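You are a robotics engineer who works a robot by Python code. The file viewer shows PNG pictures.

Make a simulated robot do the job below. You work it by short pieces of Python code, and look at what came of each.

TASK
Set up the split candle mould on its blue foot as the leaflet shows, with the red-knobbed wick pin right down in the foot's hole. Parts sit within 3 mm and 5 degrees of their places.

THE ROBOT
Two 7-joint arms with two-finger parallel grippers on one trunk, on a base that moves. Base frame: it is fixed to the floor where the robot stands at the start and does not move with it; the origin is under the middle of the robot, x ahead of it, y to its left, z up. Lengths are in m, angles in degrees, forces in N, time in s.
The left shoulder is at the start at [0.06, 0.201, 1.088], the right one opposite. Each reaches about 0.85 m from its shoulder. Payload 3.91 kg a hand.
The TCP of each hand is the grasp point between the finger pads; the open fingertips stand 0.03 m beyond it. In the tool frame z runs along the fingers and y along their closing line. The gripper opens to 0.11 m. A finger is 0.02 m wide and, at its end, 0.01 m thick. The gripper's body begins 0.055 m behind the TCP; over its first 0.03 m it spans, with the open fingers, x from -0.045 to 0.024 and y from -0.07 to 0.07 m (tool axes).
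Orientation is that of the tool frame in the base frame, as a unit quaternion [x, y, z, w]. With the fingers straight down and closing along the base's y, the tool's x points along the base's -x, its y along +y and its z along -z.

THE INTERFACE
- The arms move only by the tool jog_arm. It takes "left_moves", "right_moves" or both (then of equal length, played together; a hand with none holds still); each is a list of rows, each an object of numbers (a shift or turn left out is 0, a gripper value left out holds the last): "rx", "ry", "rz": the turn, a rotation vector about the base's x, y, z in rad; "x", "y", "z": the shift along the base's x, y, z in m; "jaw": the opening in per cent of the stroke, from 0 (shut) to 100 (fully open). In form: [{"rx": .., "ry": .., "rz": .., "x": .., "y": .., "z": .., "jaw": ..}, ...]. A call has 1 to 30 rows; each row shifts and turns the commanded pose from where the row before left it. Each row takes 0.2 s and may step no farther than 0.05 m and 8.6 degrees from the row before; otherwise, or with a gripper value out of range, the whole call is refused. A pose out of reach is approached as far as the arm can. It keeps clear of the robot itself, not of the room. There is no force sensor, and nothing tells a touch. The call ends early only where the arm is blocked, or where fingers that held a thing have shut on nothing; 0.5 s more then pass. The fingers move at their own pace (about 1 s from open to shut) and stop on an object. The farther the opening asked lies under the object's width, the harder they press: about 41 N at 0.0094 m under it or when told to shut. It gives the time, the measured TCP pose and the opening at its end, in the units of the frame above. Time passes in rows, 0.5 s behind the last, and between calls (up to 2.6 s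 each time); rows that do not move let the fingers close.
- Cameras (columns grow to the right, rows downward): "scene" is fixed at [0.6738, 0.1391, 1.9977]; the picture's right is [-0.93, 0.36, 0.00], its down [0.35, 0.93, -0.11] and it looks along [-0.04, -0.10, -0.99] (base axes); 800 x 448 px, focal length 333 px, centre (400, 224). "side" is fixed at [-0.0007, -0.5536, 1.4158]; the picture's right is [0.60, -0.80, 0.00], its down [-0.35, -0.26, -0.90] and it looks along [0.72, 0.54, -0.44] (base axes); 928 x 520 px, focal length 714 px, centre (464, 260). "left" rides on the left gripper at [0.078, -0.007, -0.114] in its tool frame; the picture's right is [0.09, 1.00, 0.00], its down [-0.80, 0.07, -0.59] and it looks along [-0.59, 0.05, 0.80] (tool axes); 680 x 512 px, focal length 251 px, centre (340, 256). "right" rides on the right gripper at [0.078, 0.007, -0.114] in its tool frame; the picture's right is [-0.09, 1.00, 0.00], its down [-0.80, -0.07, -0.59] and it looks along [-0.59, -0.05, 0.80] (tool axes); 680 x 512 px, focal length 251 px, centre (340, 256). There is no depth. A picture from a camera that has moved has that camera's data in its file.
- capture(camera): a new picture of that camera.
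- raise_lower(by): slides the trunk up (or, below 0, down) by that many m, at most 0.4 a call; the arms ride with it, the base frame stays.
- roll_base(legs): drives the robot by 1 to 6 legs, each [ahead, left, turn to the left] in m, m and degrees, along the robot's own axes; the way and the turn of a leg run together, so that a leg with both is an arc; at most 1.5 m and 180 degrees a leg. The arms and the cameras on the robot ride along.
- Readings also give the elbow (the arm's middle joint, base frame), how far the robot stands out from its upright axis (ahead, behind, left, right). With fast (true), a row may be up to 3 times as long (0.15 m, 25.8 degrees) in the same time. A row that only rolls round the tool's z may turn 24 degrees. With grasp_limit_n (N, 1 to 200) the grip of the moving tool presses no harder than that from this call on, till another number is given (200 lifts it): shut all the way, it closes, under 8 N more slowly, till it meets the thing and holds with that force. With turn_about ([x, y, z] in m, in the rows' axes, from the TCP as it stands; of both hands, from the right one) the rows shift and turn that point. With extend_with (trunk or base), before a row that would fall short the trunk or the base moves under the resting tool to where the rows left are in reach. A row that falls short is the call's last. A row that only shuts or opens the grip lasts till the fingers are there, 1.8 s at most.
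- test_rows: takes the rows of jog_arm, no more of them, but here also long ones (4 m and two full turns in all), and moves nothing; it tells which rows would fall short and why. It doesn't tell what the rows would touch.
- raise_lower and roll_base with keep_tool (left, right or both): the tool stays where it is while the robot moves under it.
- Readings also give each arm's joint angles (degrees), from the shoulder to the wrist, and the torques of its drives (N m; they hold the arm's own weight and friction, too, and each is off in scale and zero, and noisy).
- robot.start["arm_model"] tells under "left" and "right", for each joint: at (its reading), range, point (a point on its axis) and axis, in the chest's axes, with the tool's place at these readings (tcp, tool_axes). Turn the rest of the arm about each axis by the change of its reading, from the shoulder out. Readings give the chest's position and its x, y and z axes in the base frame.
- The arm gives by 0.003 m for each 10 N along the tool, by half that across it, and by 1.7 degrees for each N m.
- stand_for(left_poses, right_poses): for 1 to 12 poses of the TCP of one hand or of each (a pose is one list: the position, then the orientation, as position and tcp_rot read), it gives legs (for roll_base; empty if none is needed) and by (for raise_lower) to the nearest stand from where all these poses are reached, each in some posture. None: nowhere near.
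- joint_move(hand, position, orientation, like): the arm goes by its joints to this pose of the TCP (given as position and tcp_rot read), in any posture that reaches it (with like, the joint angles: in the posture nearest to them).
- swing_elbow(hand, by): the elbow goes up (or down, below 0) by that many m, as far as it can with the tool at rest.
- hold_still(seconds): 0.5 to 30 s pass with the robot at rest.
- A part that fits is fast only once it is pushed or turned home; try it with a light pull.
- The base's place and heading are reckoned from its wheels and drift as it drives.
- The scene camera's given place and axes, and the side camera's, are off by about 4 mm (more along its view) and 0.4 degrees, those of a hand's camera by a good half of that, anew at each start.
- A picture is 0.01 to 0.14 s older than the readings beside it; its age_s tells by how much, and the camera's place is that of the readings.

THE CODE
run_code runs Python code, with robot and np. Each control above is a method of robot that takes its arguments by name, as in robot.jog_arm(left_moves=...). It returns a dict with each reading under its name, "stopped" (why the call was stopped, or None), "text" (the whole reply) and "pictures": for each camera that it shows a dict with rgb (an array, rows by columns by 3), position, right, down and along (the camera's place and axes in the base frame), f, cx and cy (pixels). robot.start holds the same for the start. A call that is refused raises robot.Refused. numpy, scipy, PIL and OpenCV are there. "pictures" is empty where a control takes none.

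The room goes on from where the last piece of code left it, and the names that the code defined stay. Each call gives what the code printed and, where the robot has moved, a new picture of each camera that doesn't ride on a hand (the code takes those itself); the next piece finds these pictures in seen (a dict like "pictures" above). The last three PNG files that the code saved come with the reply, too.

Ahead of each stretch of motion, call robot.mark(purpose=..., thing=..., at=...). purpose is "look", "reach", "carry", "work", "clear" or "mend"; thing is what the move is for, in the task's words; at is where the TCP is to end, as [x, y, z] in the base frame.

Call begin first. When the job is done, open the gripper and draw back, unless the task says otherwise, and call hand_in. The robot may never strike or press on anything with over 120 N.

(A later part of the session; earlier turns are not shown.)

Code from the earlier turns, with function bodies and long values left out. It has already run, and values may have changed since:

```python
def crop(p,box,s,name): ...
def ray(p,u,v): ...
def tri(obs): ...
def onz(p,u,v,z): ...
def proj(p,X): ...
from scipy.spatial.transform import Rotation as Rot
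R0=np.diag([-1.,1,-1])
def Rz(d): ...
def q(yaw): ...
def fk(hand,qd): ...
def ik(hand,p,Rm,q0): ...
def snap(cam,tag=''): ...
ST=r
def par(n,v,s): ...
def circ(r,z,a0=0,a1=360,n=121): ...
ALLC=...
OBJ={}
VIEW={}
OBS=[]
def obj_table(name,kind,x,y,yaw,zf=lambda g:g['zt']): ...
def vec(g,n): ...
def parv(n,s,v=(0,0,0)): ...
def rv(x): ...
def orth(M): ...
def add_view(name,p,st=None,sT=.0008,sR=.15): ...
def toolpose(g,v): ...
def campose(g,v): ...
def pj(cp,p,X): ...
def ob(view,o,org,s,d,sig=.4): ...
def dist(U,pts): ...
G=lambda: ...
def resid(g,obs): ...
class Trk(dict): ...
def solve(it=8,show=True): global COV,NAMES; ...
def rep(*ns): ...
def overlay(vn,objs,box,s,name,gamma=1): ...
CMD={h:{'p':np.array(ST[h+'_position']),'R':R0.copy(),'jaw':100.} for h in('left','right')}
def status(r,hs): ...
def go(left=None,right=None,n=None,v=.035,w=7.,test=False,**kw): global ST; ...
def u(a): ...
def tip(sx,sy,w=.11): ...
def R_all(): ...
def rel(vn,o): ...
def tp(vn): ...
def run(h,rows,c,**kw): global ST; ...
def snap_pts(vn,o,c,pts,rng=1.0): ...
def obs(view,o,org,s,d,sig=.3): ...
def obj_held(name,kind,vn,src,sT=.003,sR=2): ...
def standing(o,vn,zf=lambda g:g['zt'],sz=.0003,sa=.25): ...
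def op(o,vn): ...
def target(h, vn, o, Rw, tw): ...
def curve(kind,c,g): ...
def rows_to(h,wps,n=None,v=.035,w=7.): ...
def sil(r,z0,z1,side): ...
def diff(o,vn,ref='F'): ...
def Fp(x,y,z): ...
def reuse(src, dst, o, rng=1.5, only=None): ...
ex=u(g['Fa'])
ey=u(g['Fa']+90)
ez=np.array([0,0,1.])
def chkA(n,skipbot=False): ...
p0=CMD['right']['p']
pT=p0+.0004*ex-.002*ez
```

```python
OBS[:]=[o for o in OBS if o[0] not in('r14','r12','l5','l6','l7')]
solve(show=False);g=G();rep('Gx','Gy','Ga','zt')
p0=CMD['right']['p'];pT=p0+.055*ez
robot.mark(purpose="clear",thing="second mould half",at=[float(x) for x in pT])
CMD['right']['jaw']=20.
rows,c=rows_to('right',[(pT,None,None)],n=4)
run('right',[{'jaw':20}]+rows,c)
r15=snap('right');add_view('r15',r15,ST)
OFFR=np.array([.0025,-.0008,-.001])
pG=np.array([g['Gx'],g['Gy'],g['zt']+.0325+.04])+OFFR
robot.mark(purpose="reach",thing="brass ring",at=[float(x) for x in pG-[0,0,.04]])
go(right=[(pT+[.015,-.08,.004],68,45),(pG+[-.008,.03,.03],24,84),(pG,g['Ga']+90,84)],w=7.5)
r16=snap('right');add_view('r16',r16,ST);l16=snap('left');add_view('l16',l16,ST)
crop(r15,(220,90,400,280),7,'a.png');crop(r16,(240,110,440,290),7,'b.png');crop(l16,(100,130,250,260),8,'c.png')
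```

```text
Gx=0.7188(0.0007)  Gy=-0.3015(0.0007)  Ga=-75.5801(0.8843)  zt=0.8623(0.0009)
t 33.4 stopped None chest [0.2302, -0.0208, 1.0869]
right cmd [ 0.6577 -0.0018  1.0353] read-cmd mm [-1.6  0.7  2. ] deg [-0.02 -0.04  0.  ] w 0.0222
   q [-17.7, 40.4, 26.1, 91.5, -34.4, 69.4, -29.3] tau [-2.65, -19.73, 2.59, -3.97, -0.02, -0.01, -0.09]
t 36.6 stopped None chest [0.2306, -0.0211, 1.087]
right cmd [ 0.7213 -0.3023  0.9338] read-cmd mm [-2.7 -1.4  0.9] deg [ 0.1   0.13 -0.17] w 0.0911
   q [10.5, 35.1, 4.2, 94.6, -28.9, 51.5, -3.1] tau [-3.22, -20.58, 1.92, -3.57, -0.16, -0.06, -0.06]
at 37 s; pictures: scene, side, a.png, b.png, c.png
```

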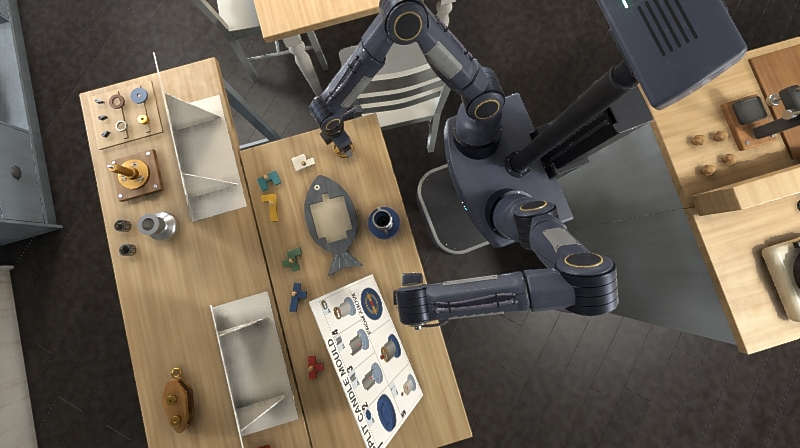

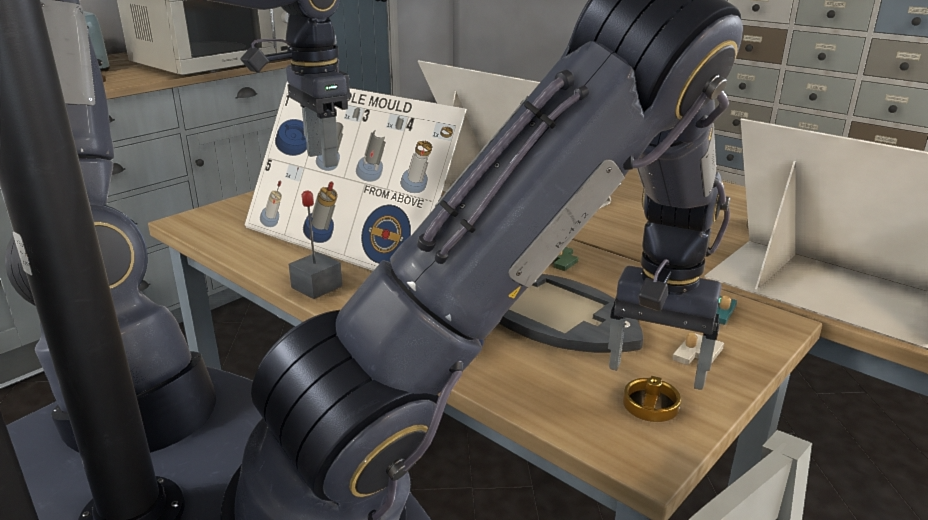

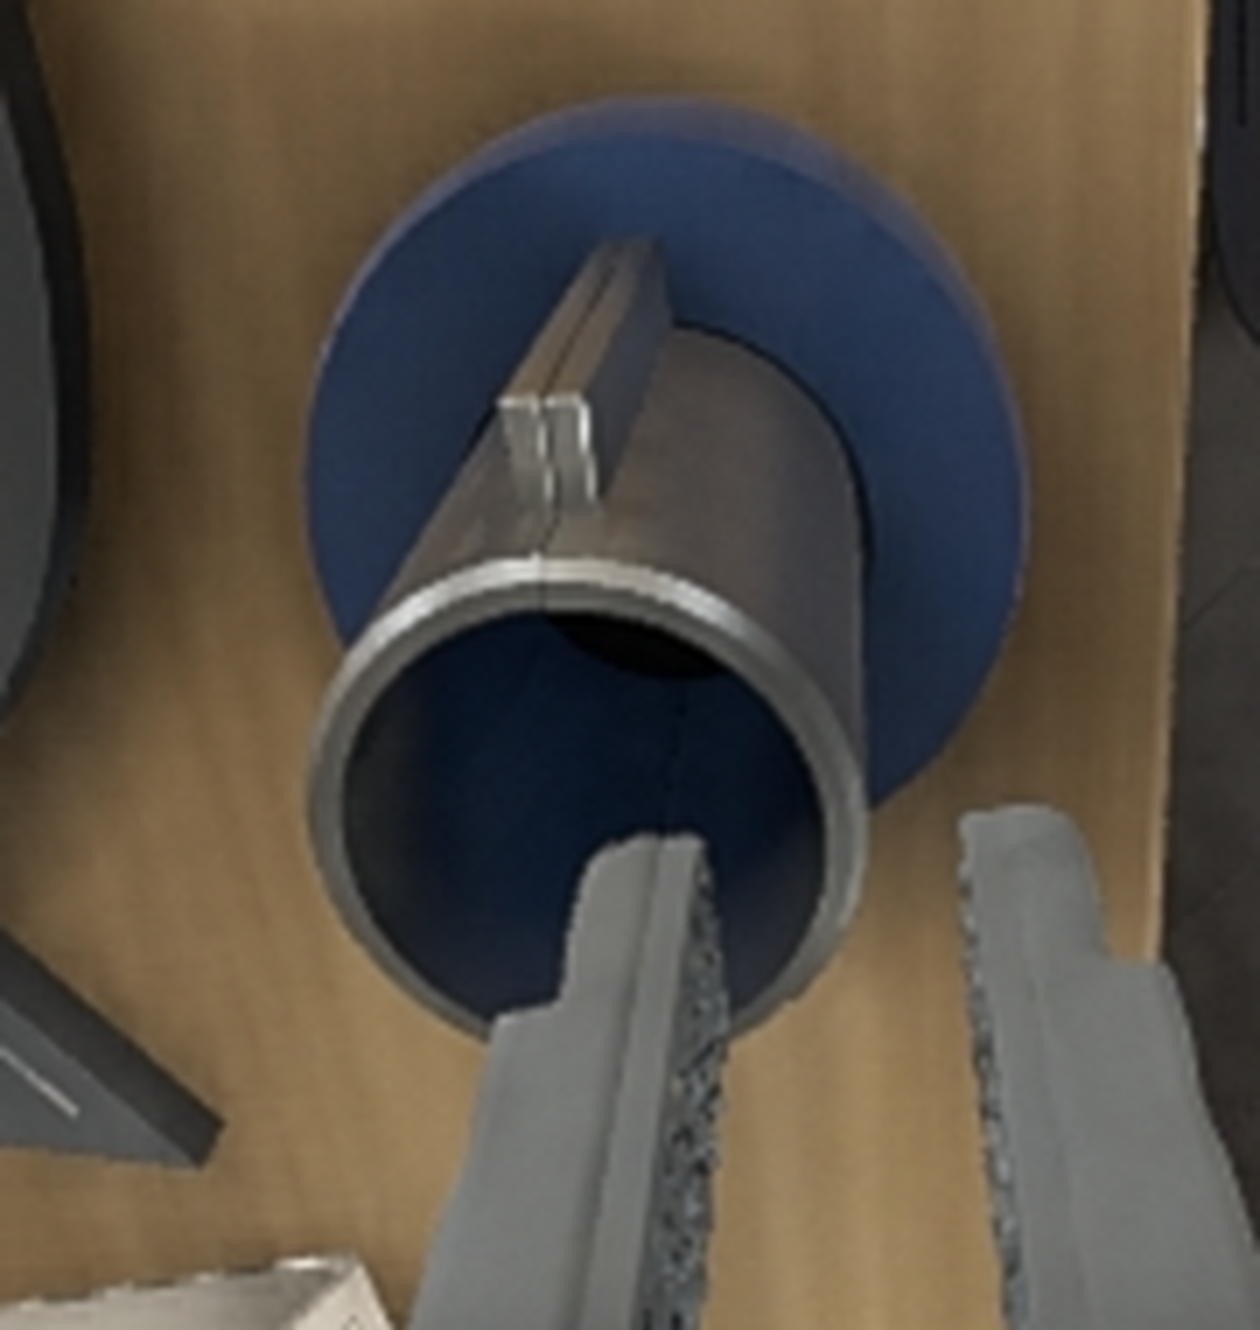

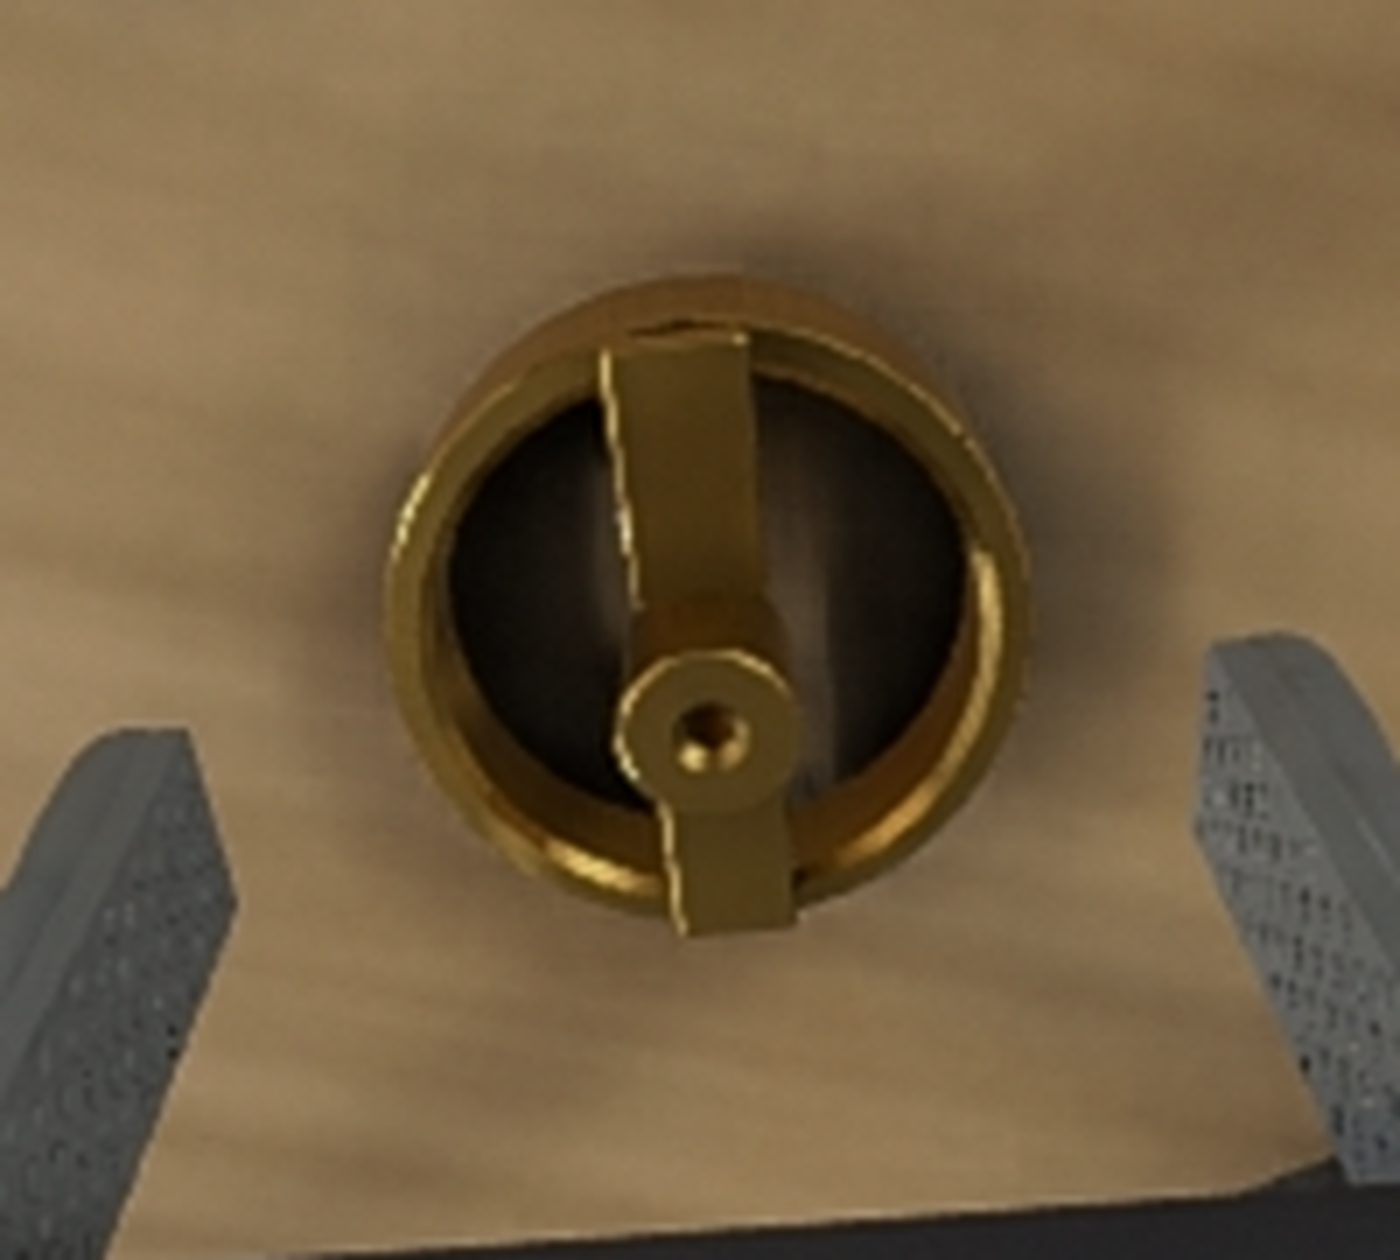

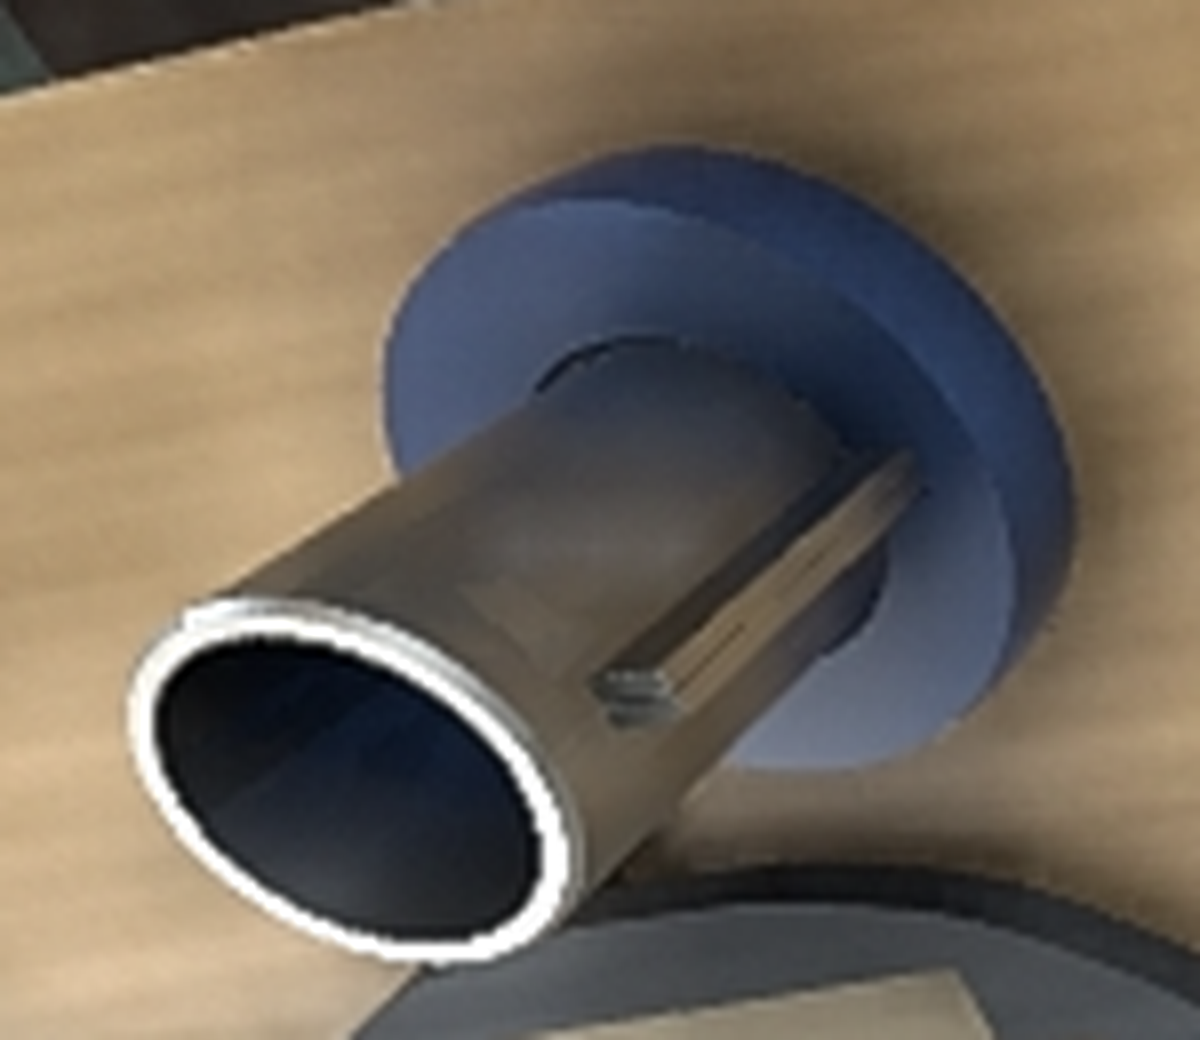

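```python
par('rRb',.0295,.002);par('rbl',.034,.003)
_curve2=curve
def curve(kind,c,g):
    if kind=='tube':
        if c=='to':return circ(g['Ro'],g['H']-g['cz'])
        if c=='ti':return circ(g['Ri'],g['H'])
        sx=1 if c[-2]=='+' else -1;sy=1 if c[-1]=='+' else -1
        if c[:2]=='fc':return np.array([[sx*(g['tf']+.0001),sy*g['Rfl'],g['Hfl']]])
        if c[:2]=='fe':return np.array([[sx*(g['tf']+.0001),sy*g['Rfl'],z] for z in(0,g['Hfl'])])
        if c[:2]=='ft':return np.array([[x*(g['tf']+.0001),sy*r,g['Hfl']] for x,r in((-1,g['Ro']),(-1,g['Rfl']),(1,g['Rfl']),(1,g['Ro']))])
    if kind=='ring' and c[:2]=='bc':return np.array([[(1 if c[2]=='+' else -1)*g['rbw'],(1 if c[3]=='+' else -1)*g['rbl'],g['rbH']]])
    return _curve2(kind,c,g)
ALLC['tube']=['to','ti','ft++','ft+-','fe++','fe-+','fe+-','fe--']
g=G();obj_table('T','tube',g['Fx'],g['Fy'],g['Fa'],lambda g:g['zt']+g['Hp'])
def obs2(view,o,org,s,d,sig=.3):
    n=len(OBS);ob(view,o,org,s,d,.5);PEND.append((OBS[n:],(view,o,org,s,d,sig)))
PEND=[]
def fin(show=False):
    solve(show=False)
    for old,a in PEND:
        ids={id(x) for x in old};OBS[:]=[x for x in OBS if id(x) not in ids];obs(*a)
    PEND.clear();solve(show=show)
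def vres(vn):
    g=G()
    for o in OBS:
        if o[0]==vn:
            x=resid(g,[o])[0]*o[4]
            if np.abs(x).max()>.7:print('  ',o[1],o[2] if not callable(o[2]) else 'fn',x.round(1))
obs2('r15','T',(220,90),7,{'to':[(480,562),(400,600),(340,670),(308,780),(320,890),(370,975),(450,1030),(780,1015),(845,935),(868,840),(835,715),(760,620),(680,575),(600,558)],'ti':[(490,615),(420,650),(365,715),(343,800),(360,900),(420,980),(760,1000),(810,930),(824,840),(795,745),(730,668),(640,621)],'fc+-':(499,399),'fc--':(583,392)})
obs2('r15','F',(220,90),7,{'top':[(330,360),(305,470),(315,580),(480,176),(570,143),(660,140),(760,167),(1022,580),(990,680),(920,775)],'bot':[(540,117),(640,93),(750,105),(850,160)]})
obs2('l16','T',(100,130),8,{'ti':[(156,720),(190,655),(270,637),(380,665),(480,745),(538,840),(510,920),(430,942),(320,912),(220,830)],'to':[(260,597),(370,620),(470,680),(575,830),(570,910)]},.4)
obs2('l16','F',(100,130),8,{'top':[(382,380),(405,300),(465,232),(585,198),(695,215),(1013,580),(925,745),(845,768),(775,762)],'bot':[(605,155),(685,143),(805,175),(925,260),(1035,400),(1075,530)]},.4)
obs2('r16','G',(240,110),7,{'to':[(510,383),(440,452),(393,540),(385,640),(415,745),(480,835),(560,892),(630,915),(850,893),(940,830),(1005,735),(1031,620),(1012,510),(960,425),(880,360),(800,330)],'bo':[(540,332),(620,290),(710,274),(810,287),(890,328)],
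'bi':[(450,560),(460,660),(520,750),(600,803),(850,785),(925,710),(963,610)],'hub':[(615,735),(640,675),(705,647),(775,672),(800,735),(770,795),(710,814),(645,792)],'hh':[(670,737),(709,701),(750,735),(711,773)],
'bc+-':(598,349),'bc--':(748,334),'bc++':(679,938),'bc-+':(797,925),'bar+':[(605,430),(620,540),(665,850)],'bar-':[(755,430),(764,540),(790,840)]})
ob('r16','tool',(240,110),7,{tip(1,-1,.0911):(188,729),tip(-1,-1,.0911):(239,903),tip(1,1,.0911):(1209,643),tip(-1,1,.0911):(1192,830)},.5)
fin();vres('r15');vres('r16');rep('Gx','Gy','Ga','zt');rep('rRo','rRi','rRb','rH','rbw','rbl','rbH','rhR','rhH','rhr');tp('r15');tp('r16');print(rel('r16','G'));diff('T','r15')
overlay('r16',['G'],(270,130,410,260),8,'a.png',.7)
```

```text
T to [ 0.4  0.3  0.1 -0.4 -0.1  1.4 -0.2 -0.4  0.6  0.3  0.  -0.1  0.1 -0. ]
   F top [-0.3 -0.2 -0.2  0.1  0.2  0.4 -1.6  0.3 -0.4 -0.2]
   G to [-0.3 -1.1  0.1 -0.  -0.4  0.2 -0.2  0.1  0.1 -0.  -0.  -0.4  0.2  0.3  0.3 -0.2]
   G bar- [-0.1  1.   0. ]
Gx=0.7194(0.0005)  Gy=-0.3017(0.0005)  Ga=-74.8193(0.2476)  zt=0.8624(0.0008)
rRo=0.0343(0.0002)  rRi=0.0299(0.0003)  rRb=0.0295(0.0002)  rH=0.0158(0.0003)  rbw=0.0070(0.0001)  rbl=0.0333(0.0002)  rbH=0.0200(0.0004)  rhR=0.0091(0.0001)  rhH=0.0350(0.0004)  rhr=0.0037(0.0001)
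tool est [ 0.6554 -0.001   1.0363] yaw,tilts [86.8793 -0.1491  0.0284]
tool est [ 0.7199 -0.3025  0.9361] yaw,tilts [14.2413  0.0128 -0.0442]
(array([[-0.0164, -0.9999,  0.0004],
       [-0.9999,  0.0164, -0.0007],
       [ 0.0007, -0.0004, -1.    ]]), array([0.0003, 0.001 , 0.0737]))
T in F mm/yaw/lean [ 0.59 -0.33 17.36  0.06  0.    0.  ] +- [0.24 0.25 0.22 0.39 0.   0.  ]
at 37 s; pictures: a.png
```

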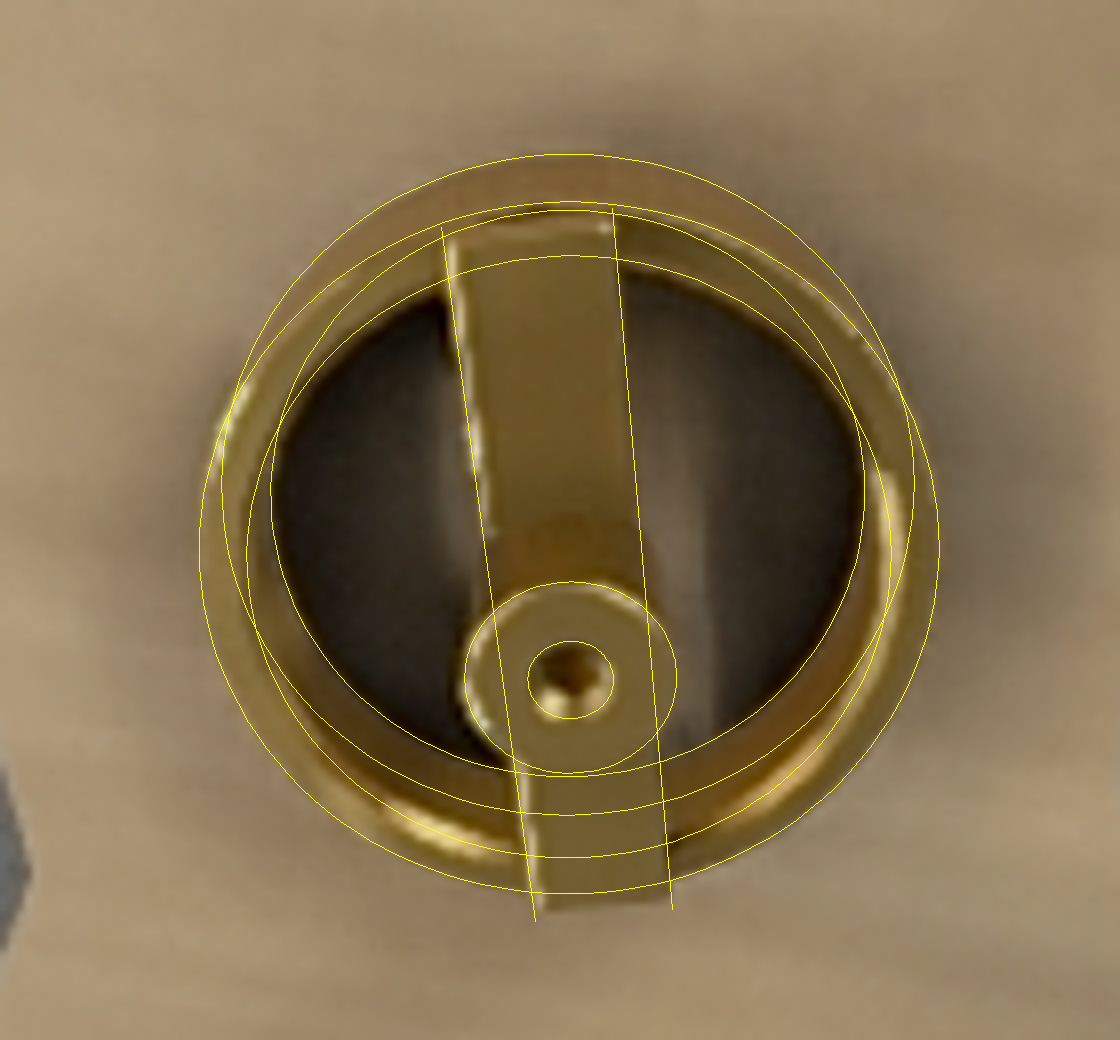

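```python
g=G();p=CMD['right']['p']+[-.0005,.0008,-.041]
rows,c=rows_to('right',[(p,15.3,72)],n=5);c['jaw']=0.
run('right',rows+[{'jaw':0}],c,grasp_limit_n=25)
r17=snap('right');add_view('r17',r17,ST)
overlay('r17',['G'],(250,140,430,300),7,'a.png',.7);crop(r17,(250,140,430,300),7,'b.png')
```

```text
t 38.9 stopped None chest [0.2307, -0.0212, 1.087]
right cmd [ 0.7208 -0.3015  0.8928] read-cmd mm [-2.2  1.6  0.3] deg [-0.02  0.11 -0.01] w 0.0686
   q [10.9, 39.8, 2.7, 95.5, -30.9, 45.9, -2.2] tau [-3.63, -20.46, 1.69, -2.62, -0.03, -0.08, -0.05]
at 39 s; pictures: scene, side, a.png, b.png
```

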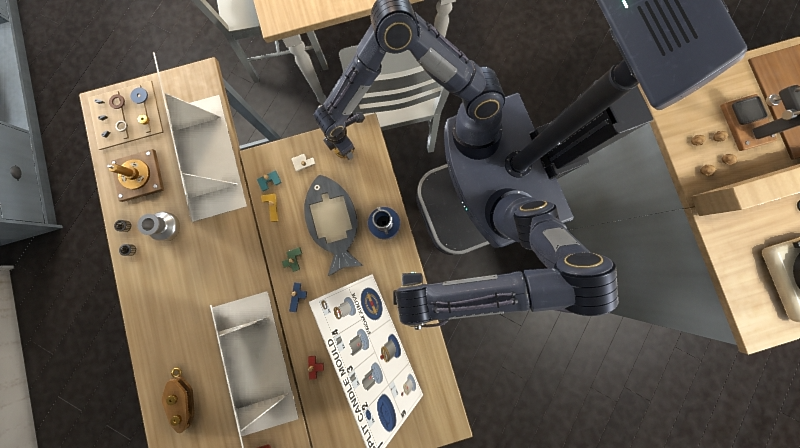

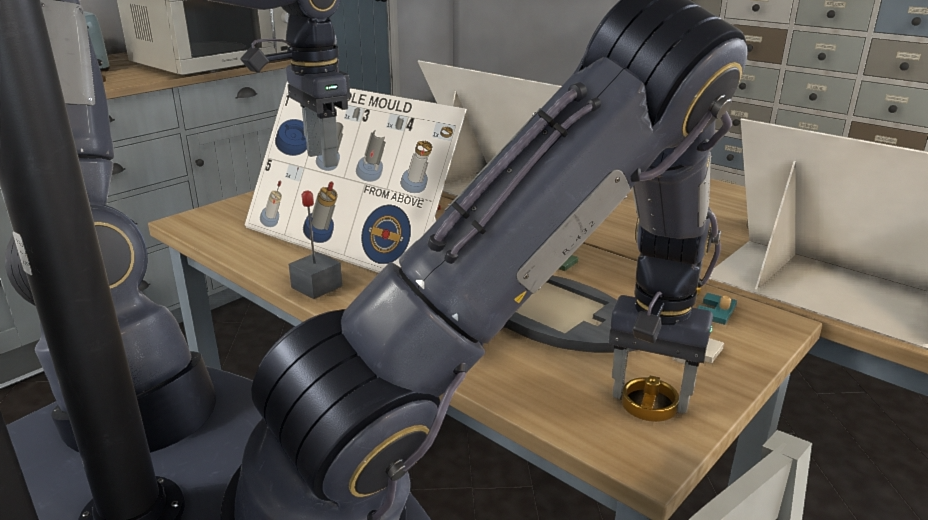

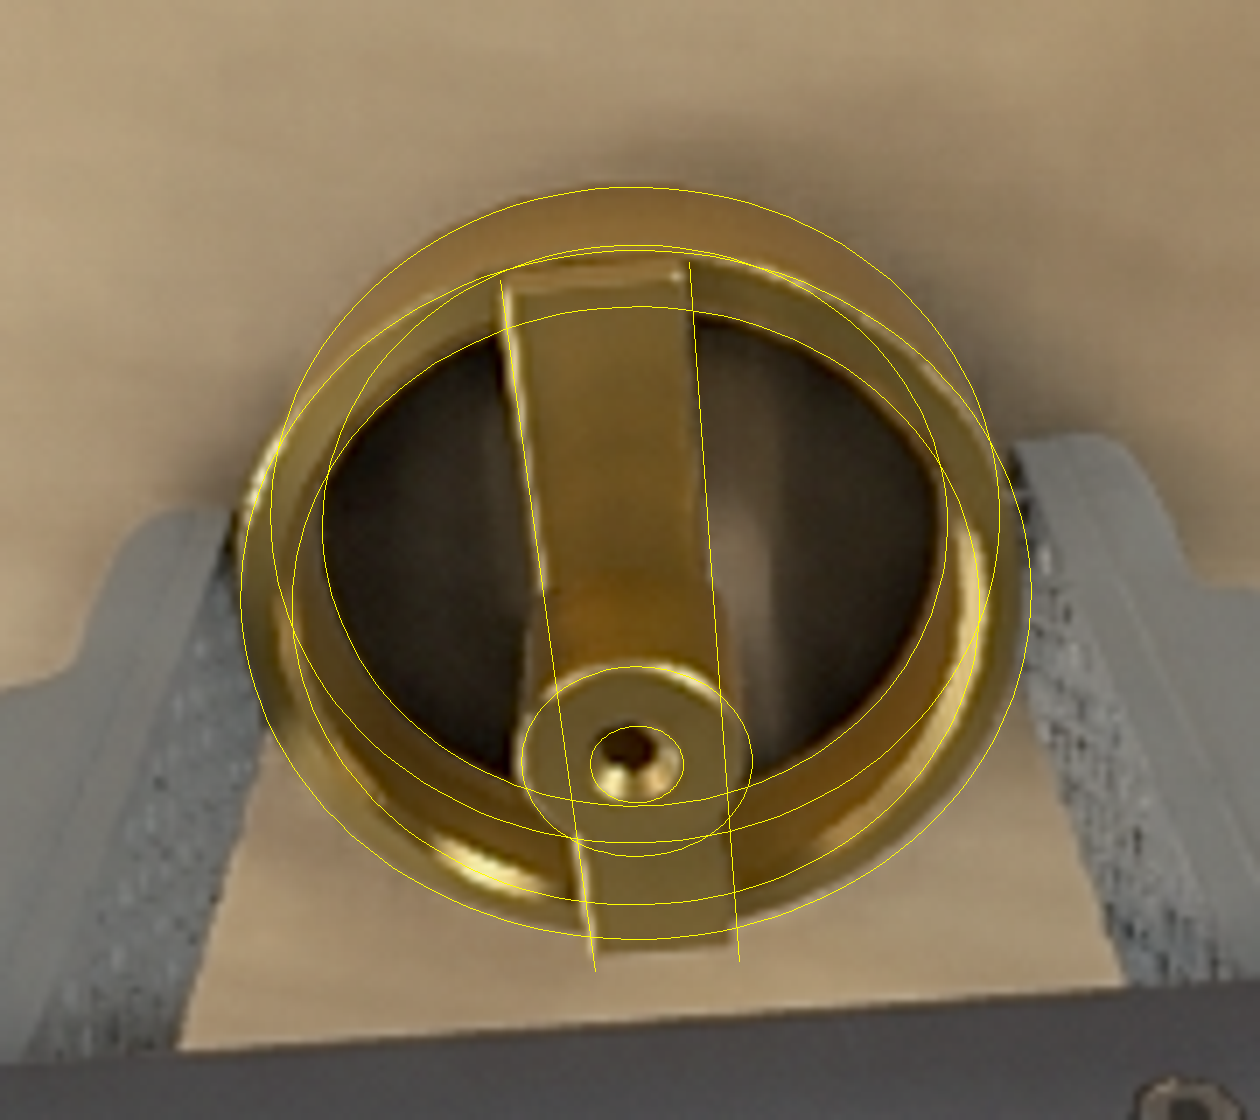

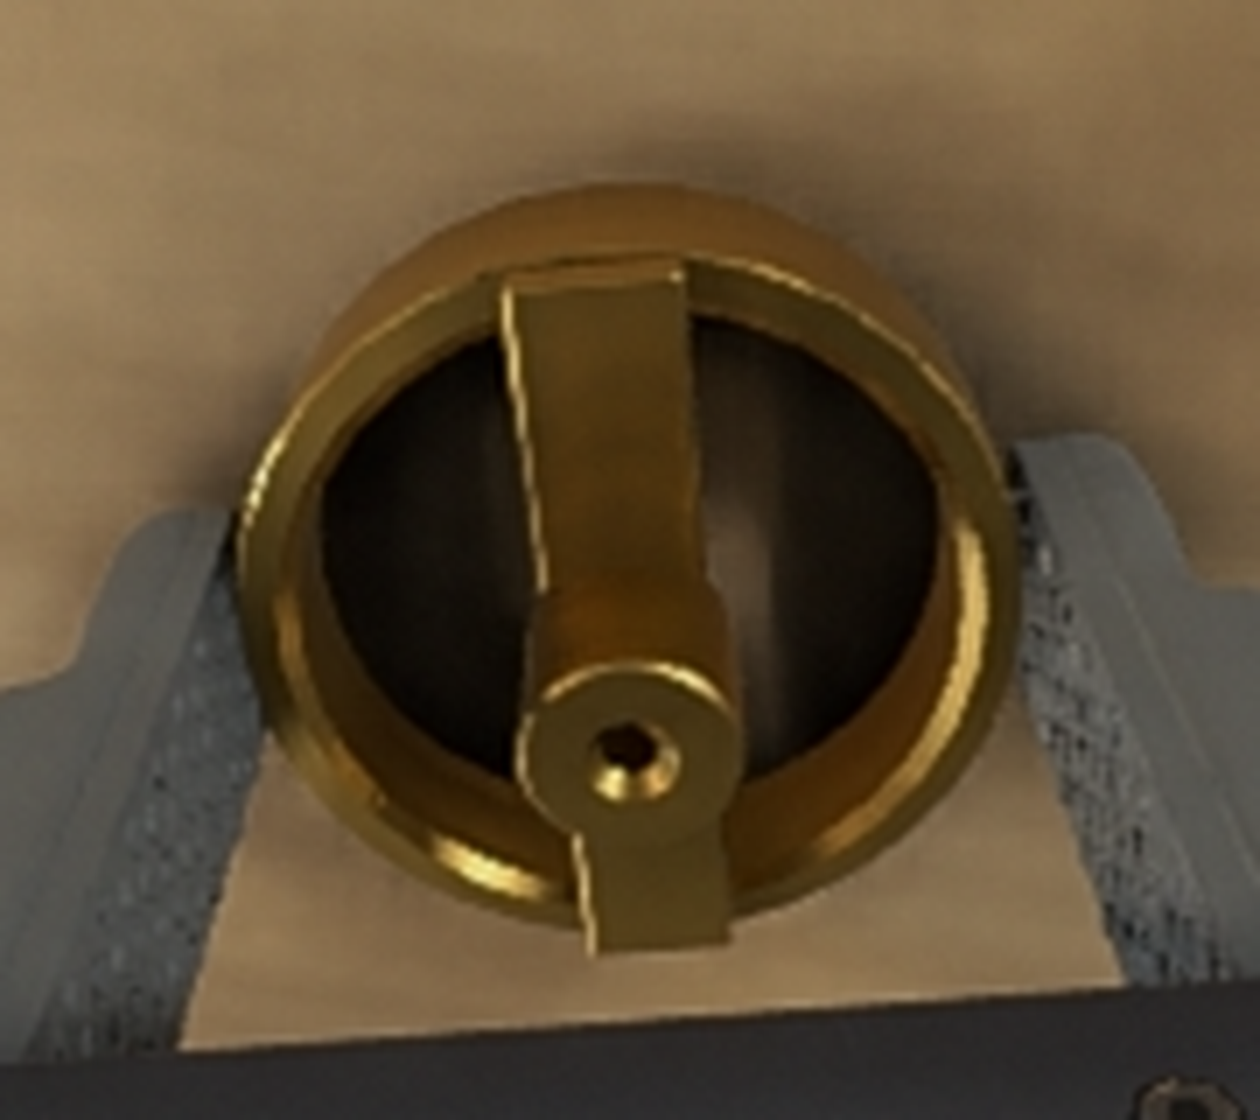

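```python
obj_held('Gh','ring','r17','G');standing('Gh','r17')
G17={'to':[(400,315),(320,385),(260,470),(236,570),(275,735),(340,810),(430,880),(530,923),(790,908),(880,855),(955,780),(1005,690),(1020,570),(985,455),(920,355),(830,287),(740,259)],'bo':[(400,262),(500,205),(630,182),(750,200),(860,255)],
'bi':[(321,540),(340,630),(400,715),(470,768),(800,750),(870,685),(925,595)],'hub':[(514,755),(550,690),(630,660),(705,682),(746,755),(700,830),(545,818)],'hh':[(586,762),(630,724),(679,760),(633,801)],
'bc+-':(498,287),'bc--':(686,268),'bc++':(588,956),'bc-+':(733,943),'bar+':[(510,400),(527,520),(577,890)],'bar-':[(694,400),(704,520),(727,880)]}
obs2('r17','Gh',(250,140),7,G17);fin();vres('r17');tp('r17');op('Gh','r17');print(rel('r17','Gh'))
def Tp(x,y,z):
    g=G();R,t=OBJ['T'][1](g,None);return t+R@np.array([x,y,z])
g=G();RG=Rz(g['Fa']);p0=CMD['right']['p'];pT,RT=target('right','r17','Gh',RG,Tp(0,0,g['H']+.010));print(pT,Rot.from_matrix(RT@R0.T).as_euler('zyx',degrees=True))
robot.mark(purpose="carry",thing="brass ring",at=[float(x) for x in pT-[0,0,.026]])
go(right=[(p0+[-.002,.008,.04],18,None),(pT+[.012,-.11,.018],64,None),(pT+[.002,-.02,.018],82,None),(pT,RT,None)],v=.03,w=7.5)
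r18=snap('right');add_view('r18',r18,ST);l18=snap('left');add_view('l18',l18,ST);VIEW['l18']['holder']='r18'
overlay('r18',['F','Gh','T'],(250,80,430,300),6,'a.png',.7);crop(r18,(250,80,430,300),7,'b.png');crop(l18,(60,130,250,280),8,'c.png')
```

```text
Gh to [-0.4 -1.3  0.5  0.1  0.1 -1.3  0.   0.1  0.1  0.   0.2  0.  -0.  -1.1  0.2  0.3  0.1]
   Gh bi [-0.3  0.   0.3  0.1  0.3 -1.2 -0. ]
   Gh hh [-0.1 -0.7  0.3  0.3]
tool est [ 0.7201 -0.302   0.8952] yaw,tilts [15.0163  0.112  -0.1343]
Gh pos [ 0.7193 -0.3022  0.8622] yaw -74.97 lean [-0.03  0.07]
(array([[-0.0002, -1.    ,  0.0027],
       [-1.    ,  0.0002, -0.0004],
       [ 0.0004, -0.0027, -1.    ]]), array([0.0007, 0.    , 0.033 ]))
[ 0.6822 -0.0026  1.0291] [85.9907  0.0807 -0.0066]
t 42.4 stopped None chest [0.2307, -0.02, 1.0882]
right cmd [ 0.6822 -0.0026  1.0291] read-cmd mm [-2.7  3.9  1.2] deg [ 0.09 -0.   -0.12] w 0.0686
   q [-16.9, 43.7, 25.7, 86.7, -35.3, 70.3, -30.5] tau [-3.04, -20.98, 2.83, -4.75, -0.08, 0.01, -0.08]
at 42 s; pictures: scene, side, a.png, b.png, c.png
```

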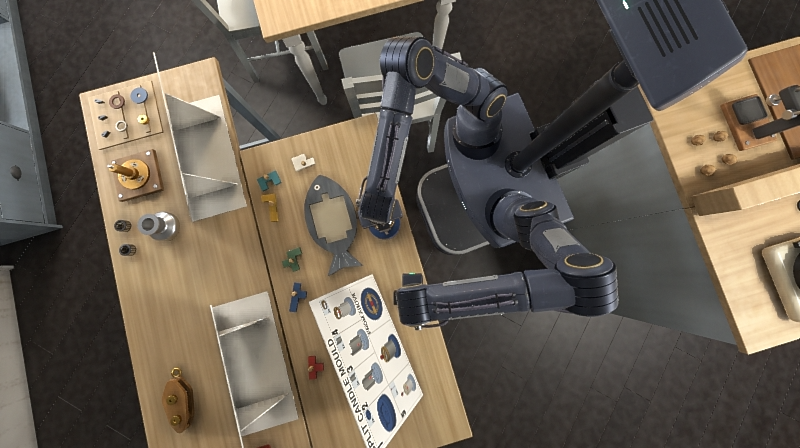

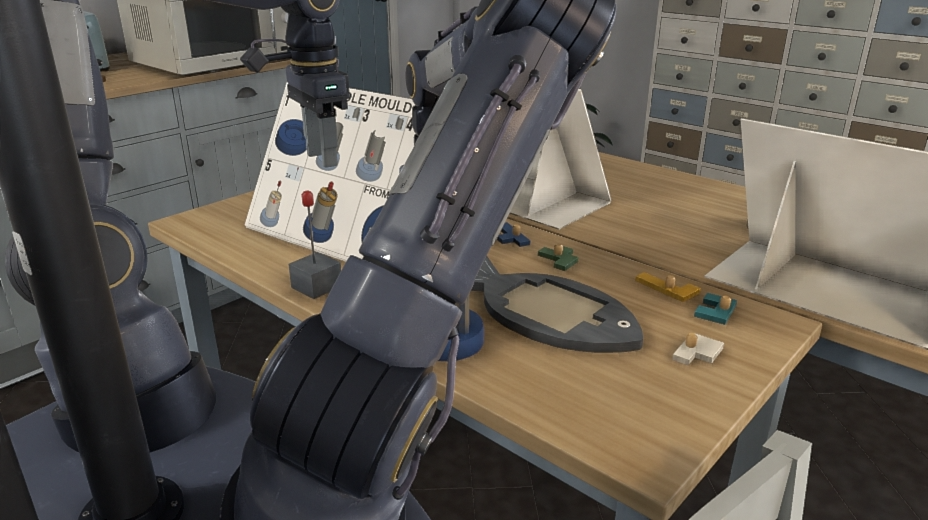

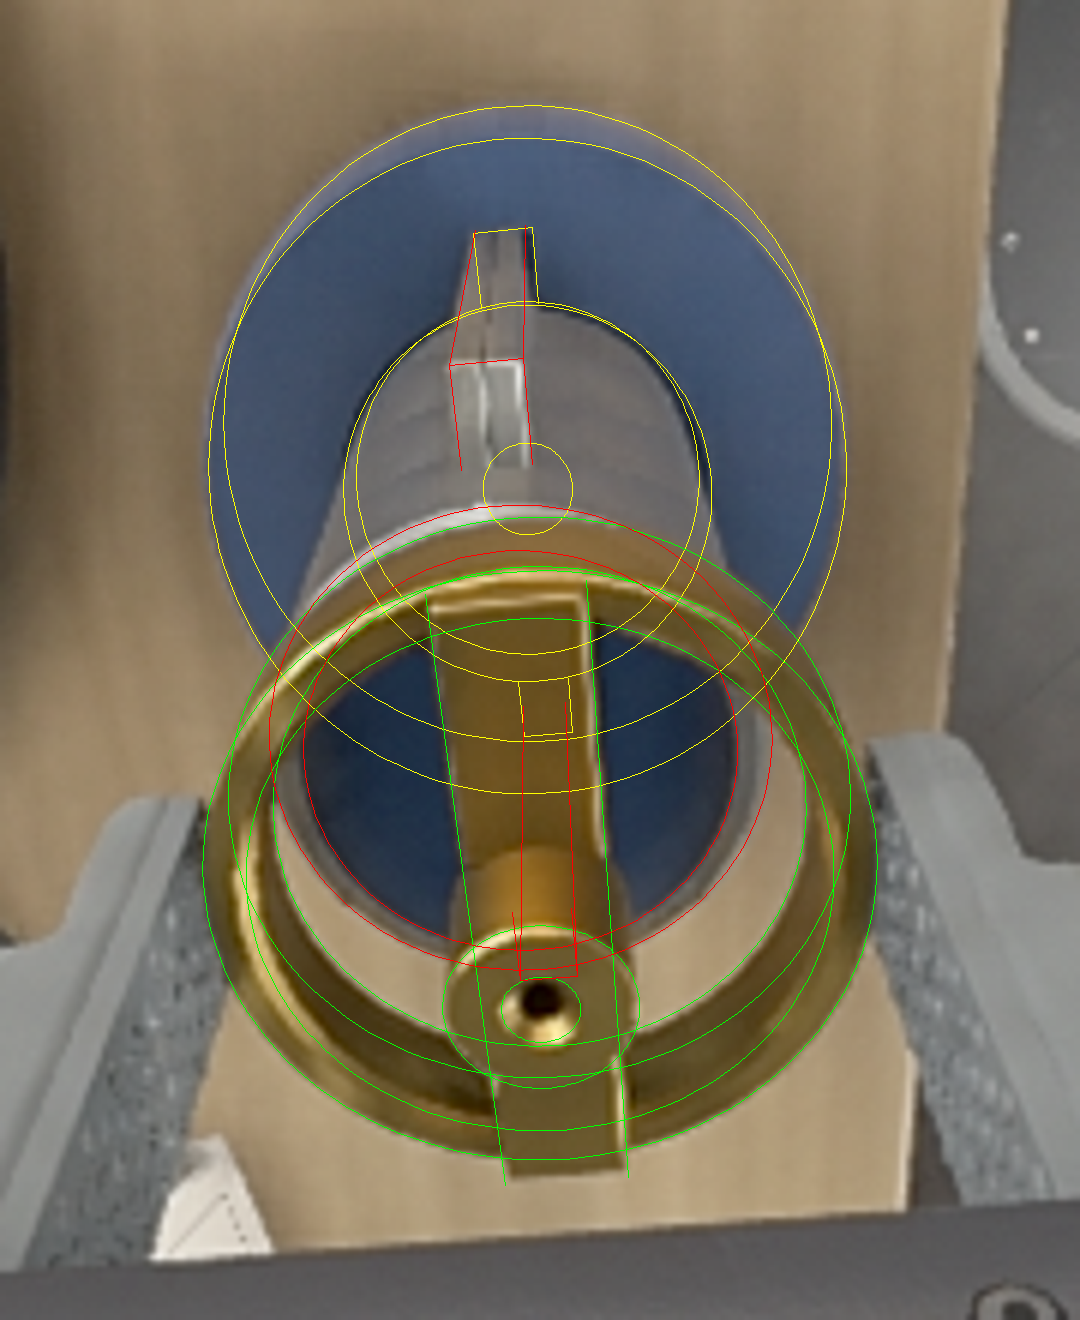

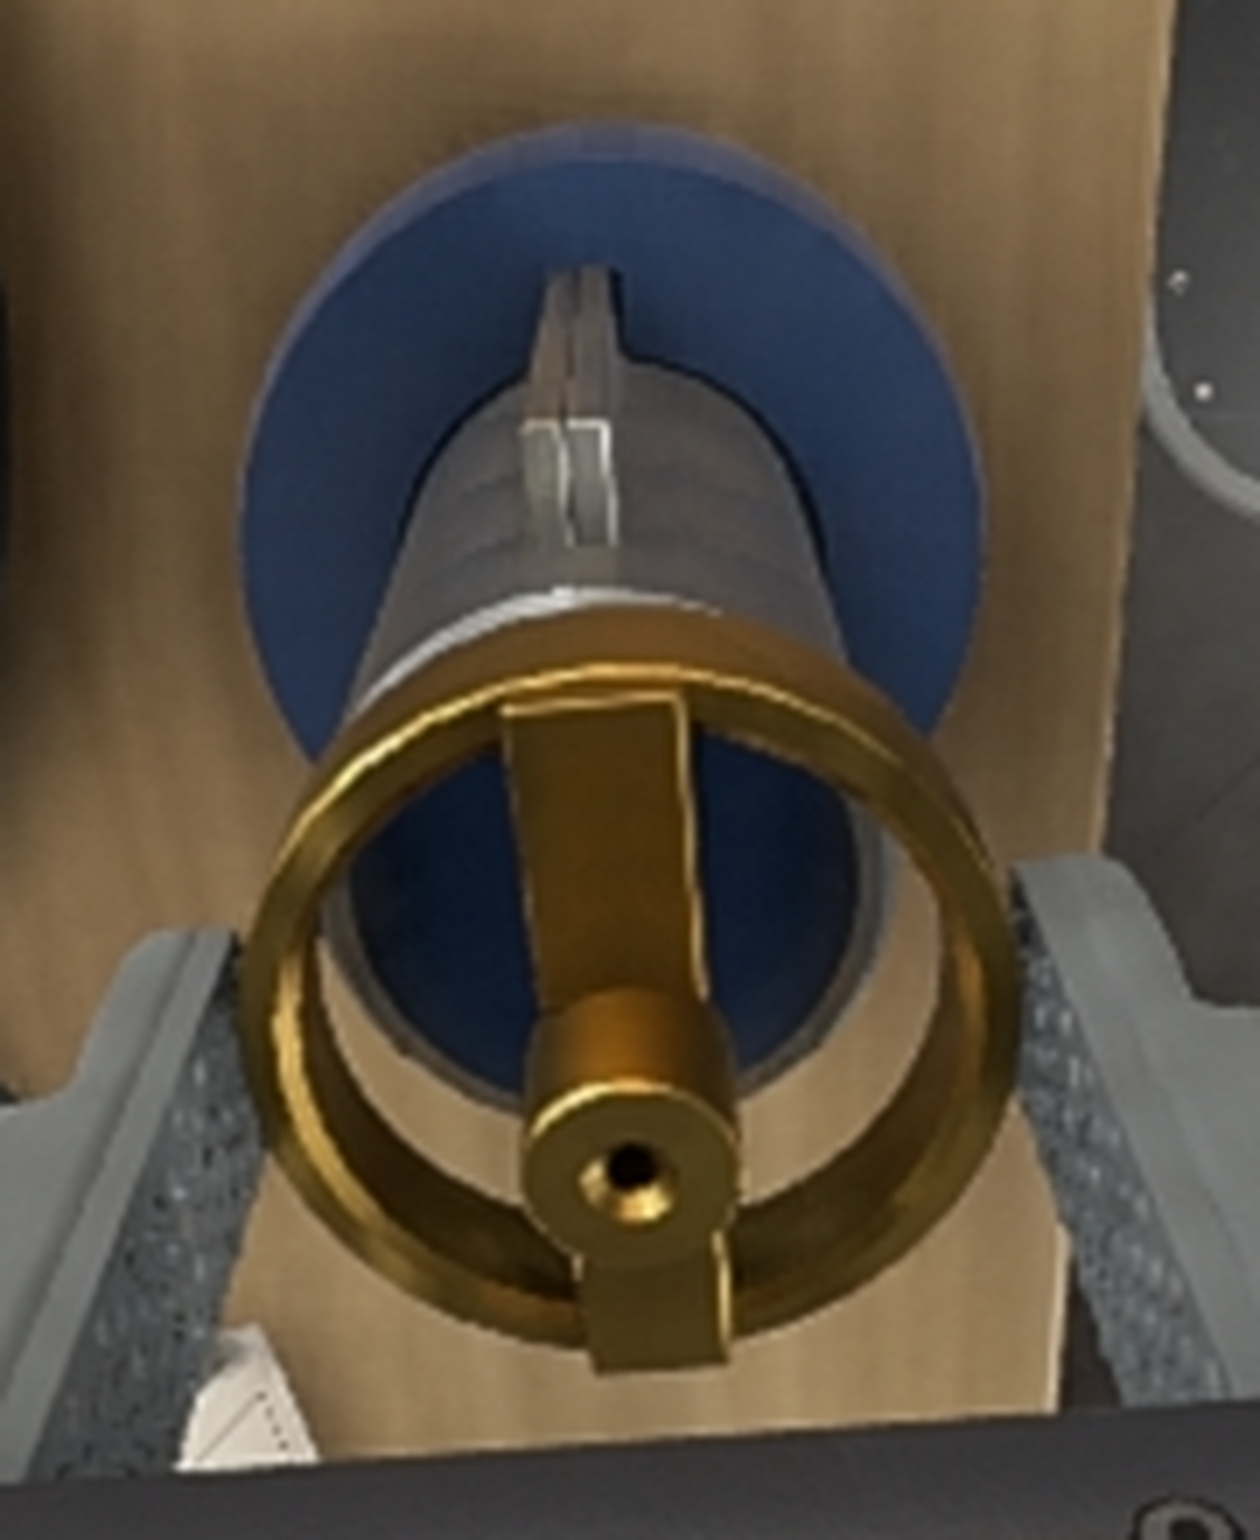

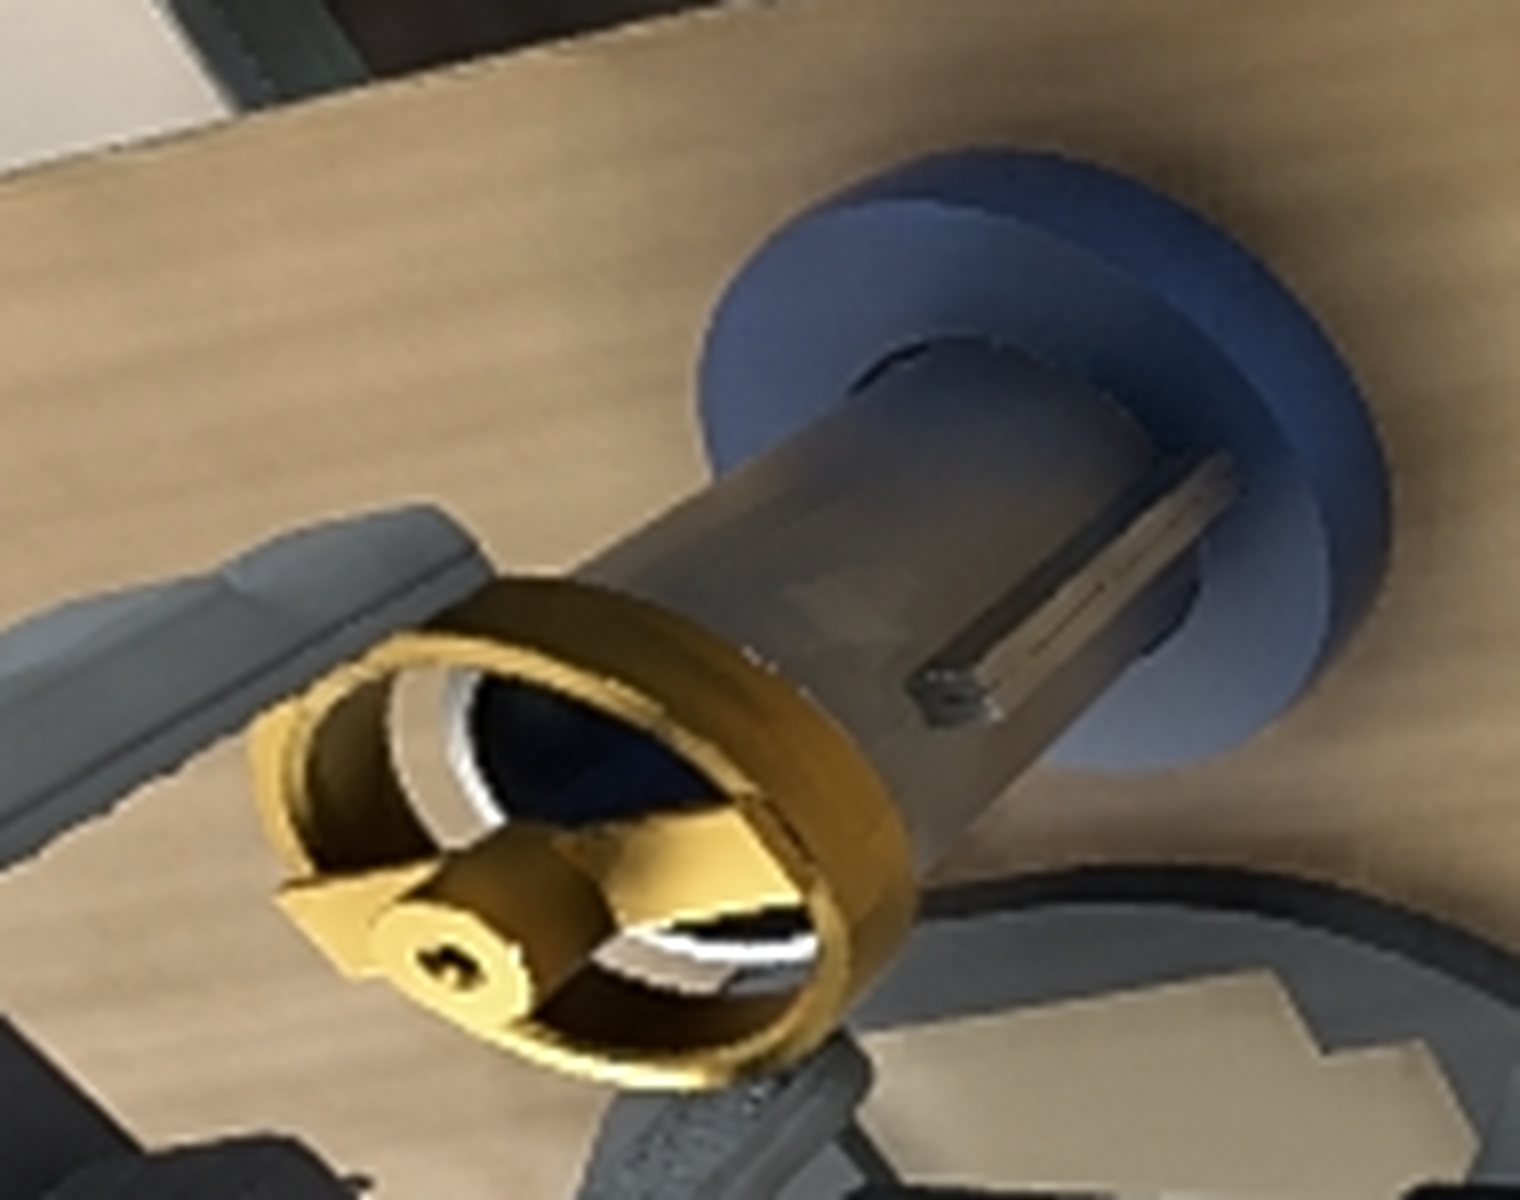

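```python
obs2('r18','Gh',(250,140),7,G17)
obs2('r18','T',(250,80),7,{'to':[(400,660),(460,618),(530,593),(610,587),(690,600),(335,960),(390,1040),(470,1100),(770,1090),(840,1020),(888,930),(895,860)],'ti':[(352,890),(375,975),(430,1050),(490,1090),(770,1065),(825,1000),(858,910),(855,830)],'fc+-':(521,421),'fc--':(609,418)})
obs2('r18','F',(250,80),7,{'top':[(262,400),(240,510),(250,620),(295,730),(480,190),(600,158),(720,182),(985,520),(972,640),(945,710)],'bot':[(450,165),(530,130),(620,119),(710,133),(790,175)],'s--':(619,266)})
obs2('l18','F',(60,130),8,{'top':[(697,380),(722,300),(783,232),(903,198),(1013,215),(1330,580),(1243,747),(1163,770),(1093,764)],'bot':[(923,157),(1003,145),(1123,177),(1243,262),(1353,402),(1392,530)]},.4)
obs2('l18','T',(60,130),8,{'ti':[(472,720),(490,785),(700,935),(770,940)],'to':[(443,720),(462,790),(700,955),(770,963)]},.5)
obs2('l18','Gh',(60,130),8,{'bo':[(540,575),(640,597),(740,650),(830,730),(895,830),(915,910)],'to':[(420,632),(520,645),(620,685),(250,760),(268,835),(520,1055),(620,1087),(700,1090),(845,960)],'hc':(450,968),'bi':[(388,730),(415,815),(630,975),(700,992)],'bc--':(274,897),'bc+-':(350,979)},.4)
fin();vres('r18');vres('l18');tp('r18');diff('Gh','r18','T');rep('H','Hfl','rRb','Ro');diff('T','r18')
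```

```text
Gh to [-0.4  0.3 -0.6 -0.3  0.1 -1.3 -0.   0.1  0.1  0.   0.2 -0.   0.5 -0.9  0.2  0.2  0.2]
   Gh bi [-0.   0.2  0.6  0.5 -0.6 -1.2  0.3]
   Gh hub [-0.4  0.3  0.3  0.1 -0.9 -0.3 -0. ]
   T ti [0.2 0.2 0.1 0.3 1.5 0.4 0.3 0.1]
   F bot [ 0.2  0.2  0.4  0.1 -0.9]
   F bot [-0.1  0.2  0.4 -1.1 -1.   0.3]
tool est [0.6798 0.001  1.03  ] yaw,tilts [85.8552  0.0828  0.1469]
Gh in T mm/yaw/lean [ -2.08   3.75 117.74   0.2    0.08  -0.24] +- [0.09 0.12 0.3  0.26 0.13 0.15]
H=0.1088(0.0002)  Hfl=0.0927(0.0003)  rRb=0.0294(0.0001)  Ro=0.0288(0.0001)
T in F mm/yaw/lean [ 0.56 -0.26 17.37 -0.01  0.    0.  ] +- [0.17 0.19 0.2  0.28 0.   0.  ]
at 42 s; pictures: none, as the robot has not moved
```

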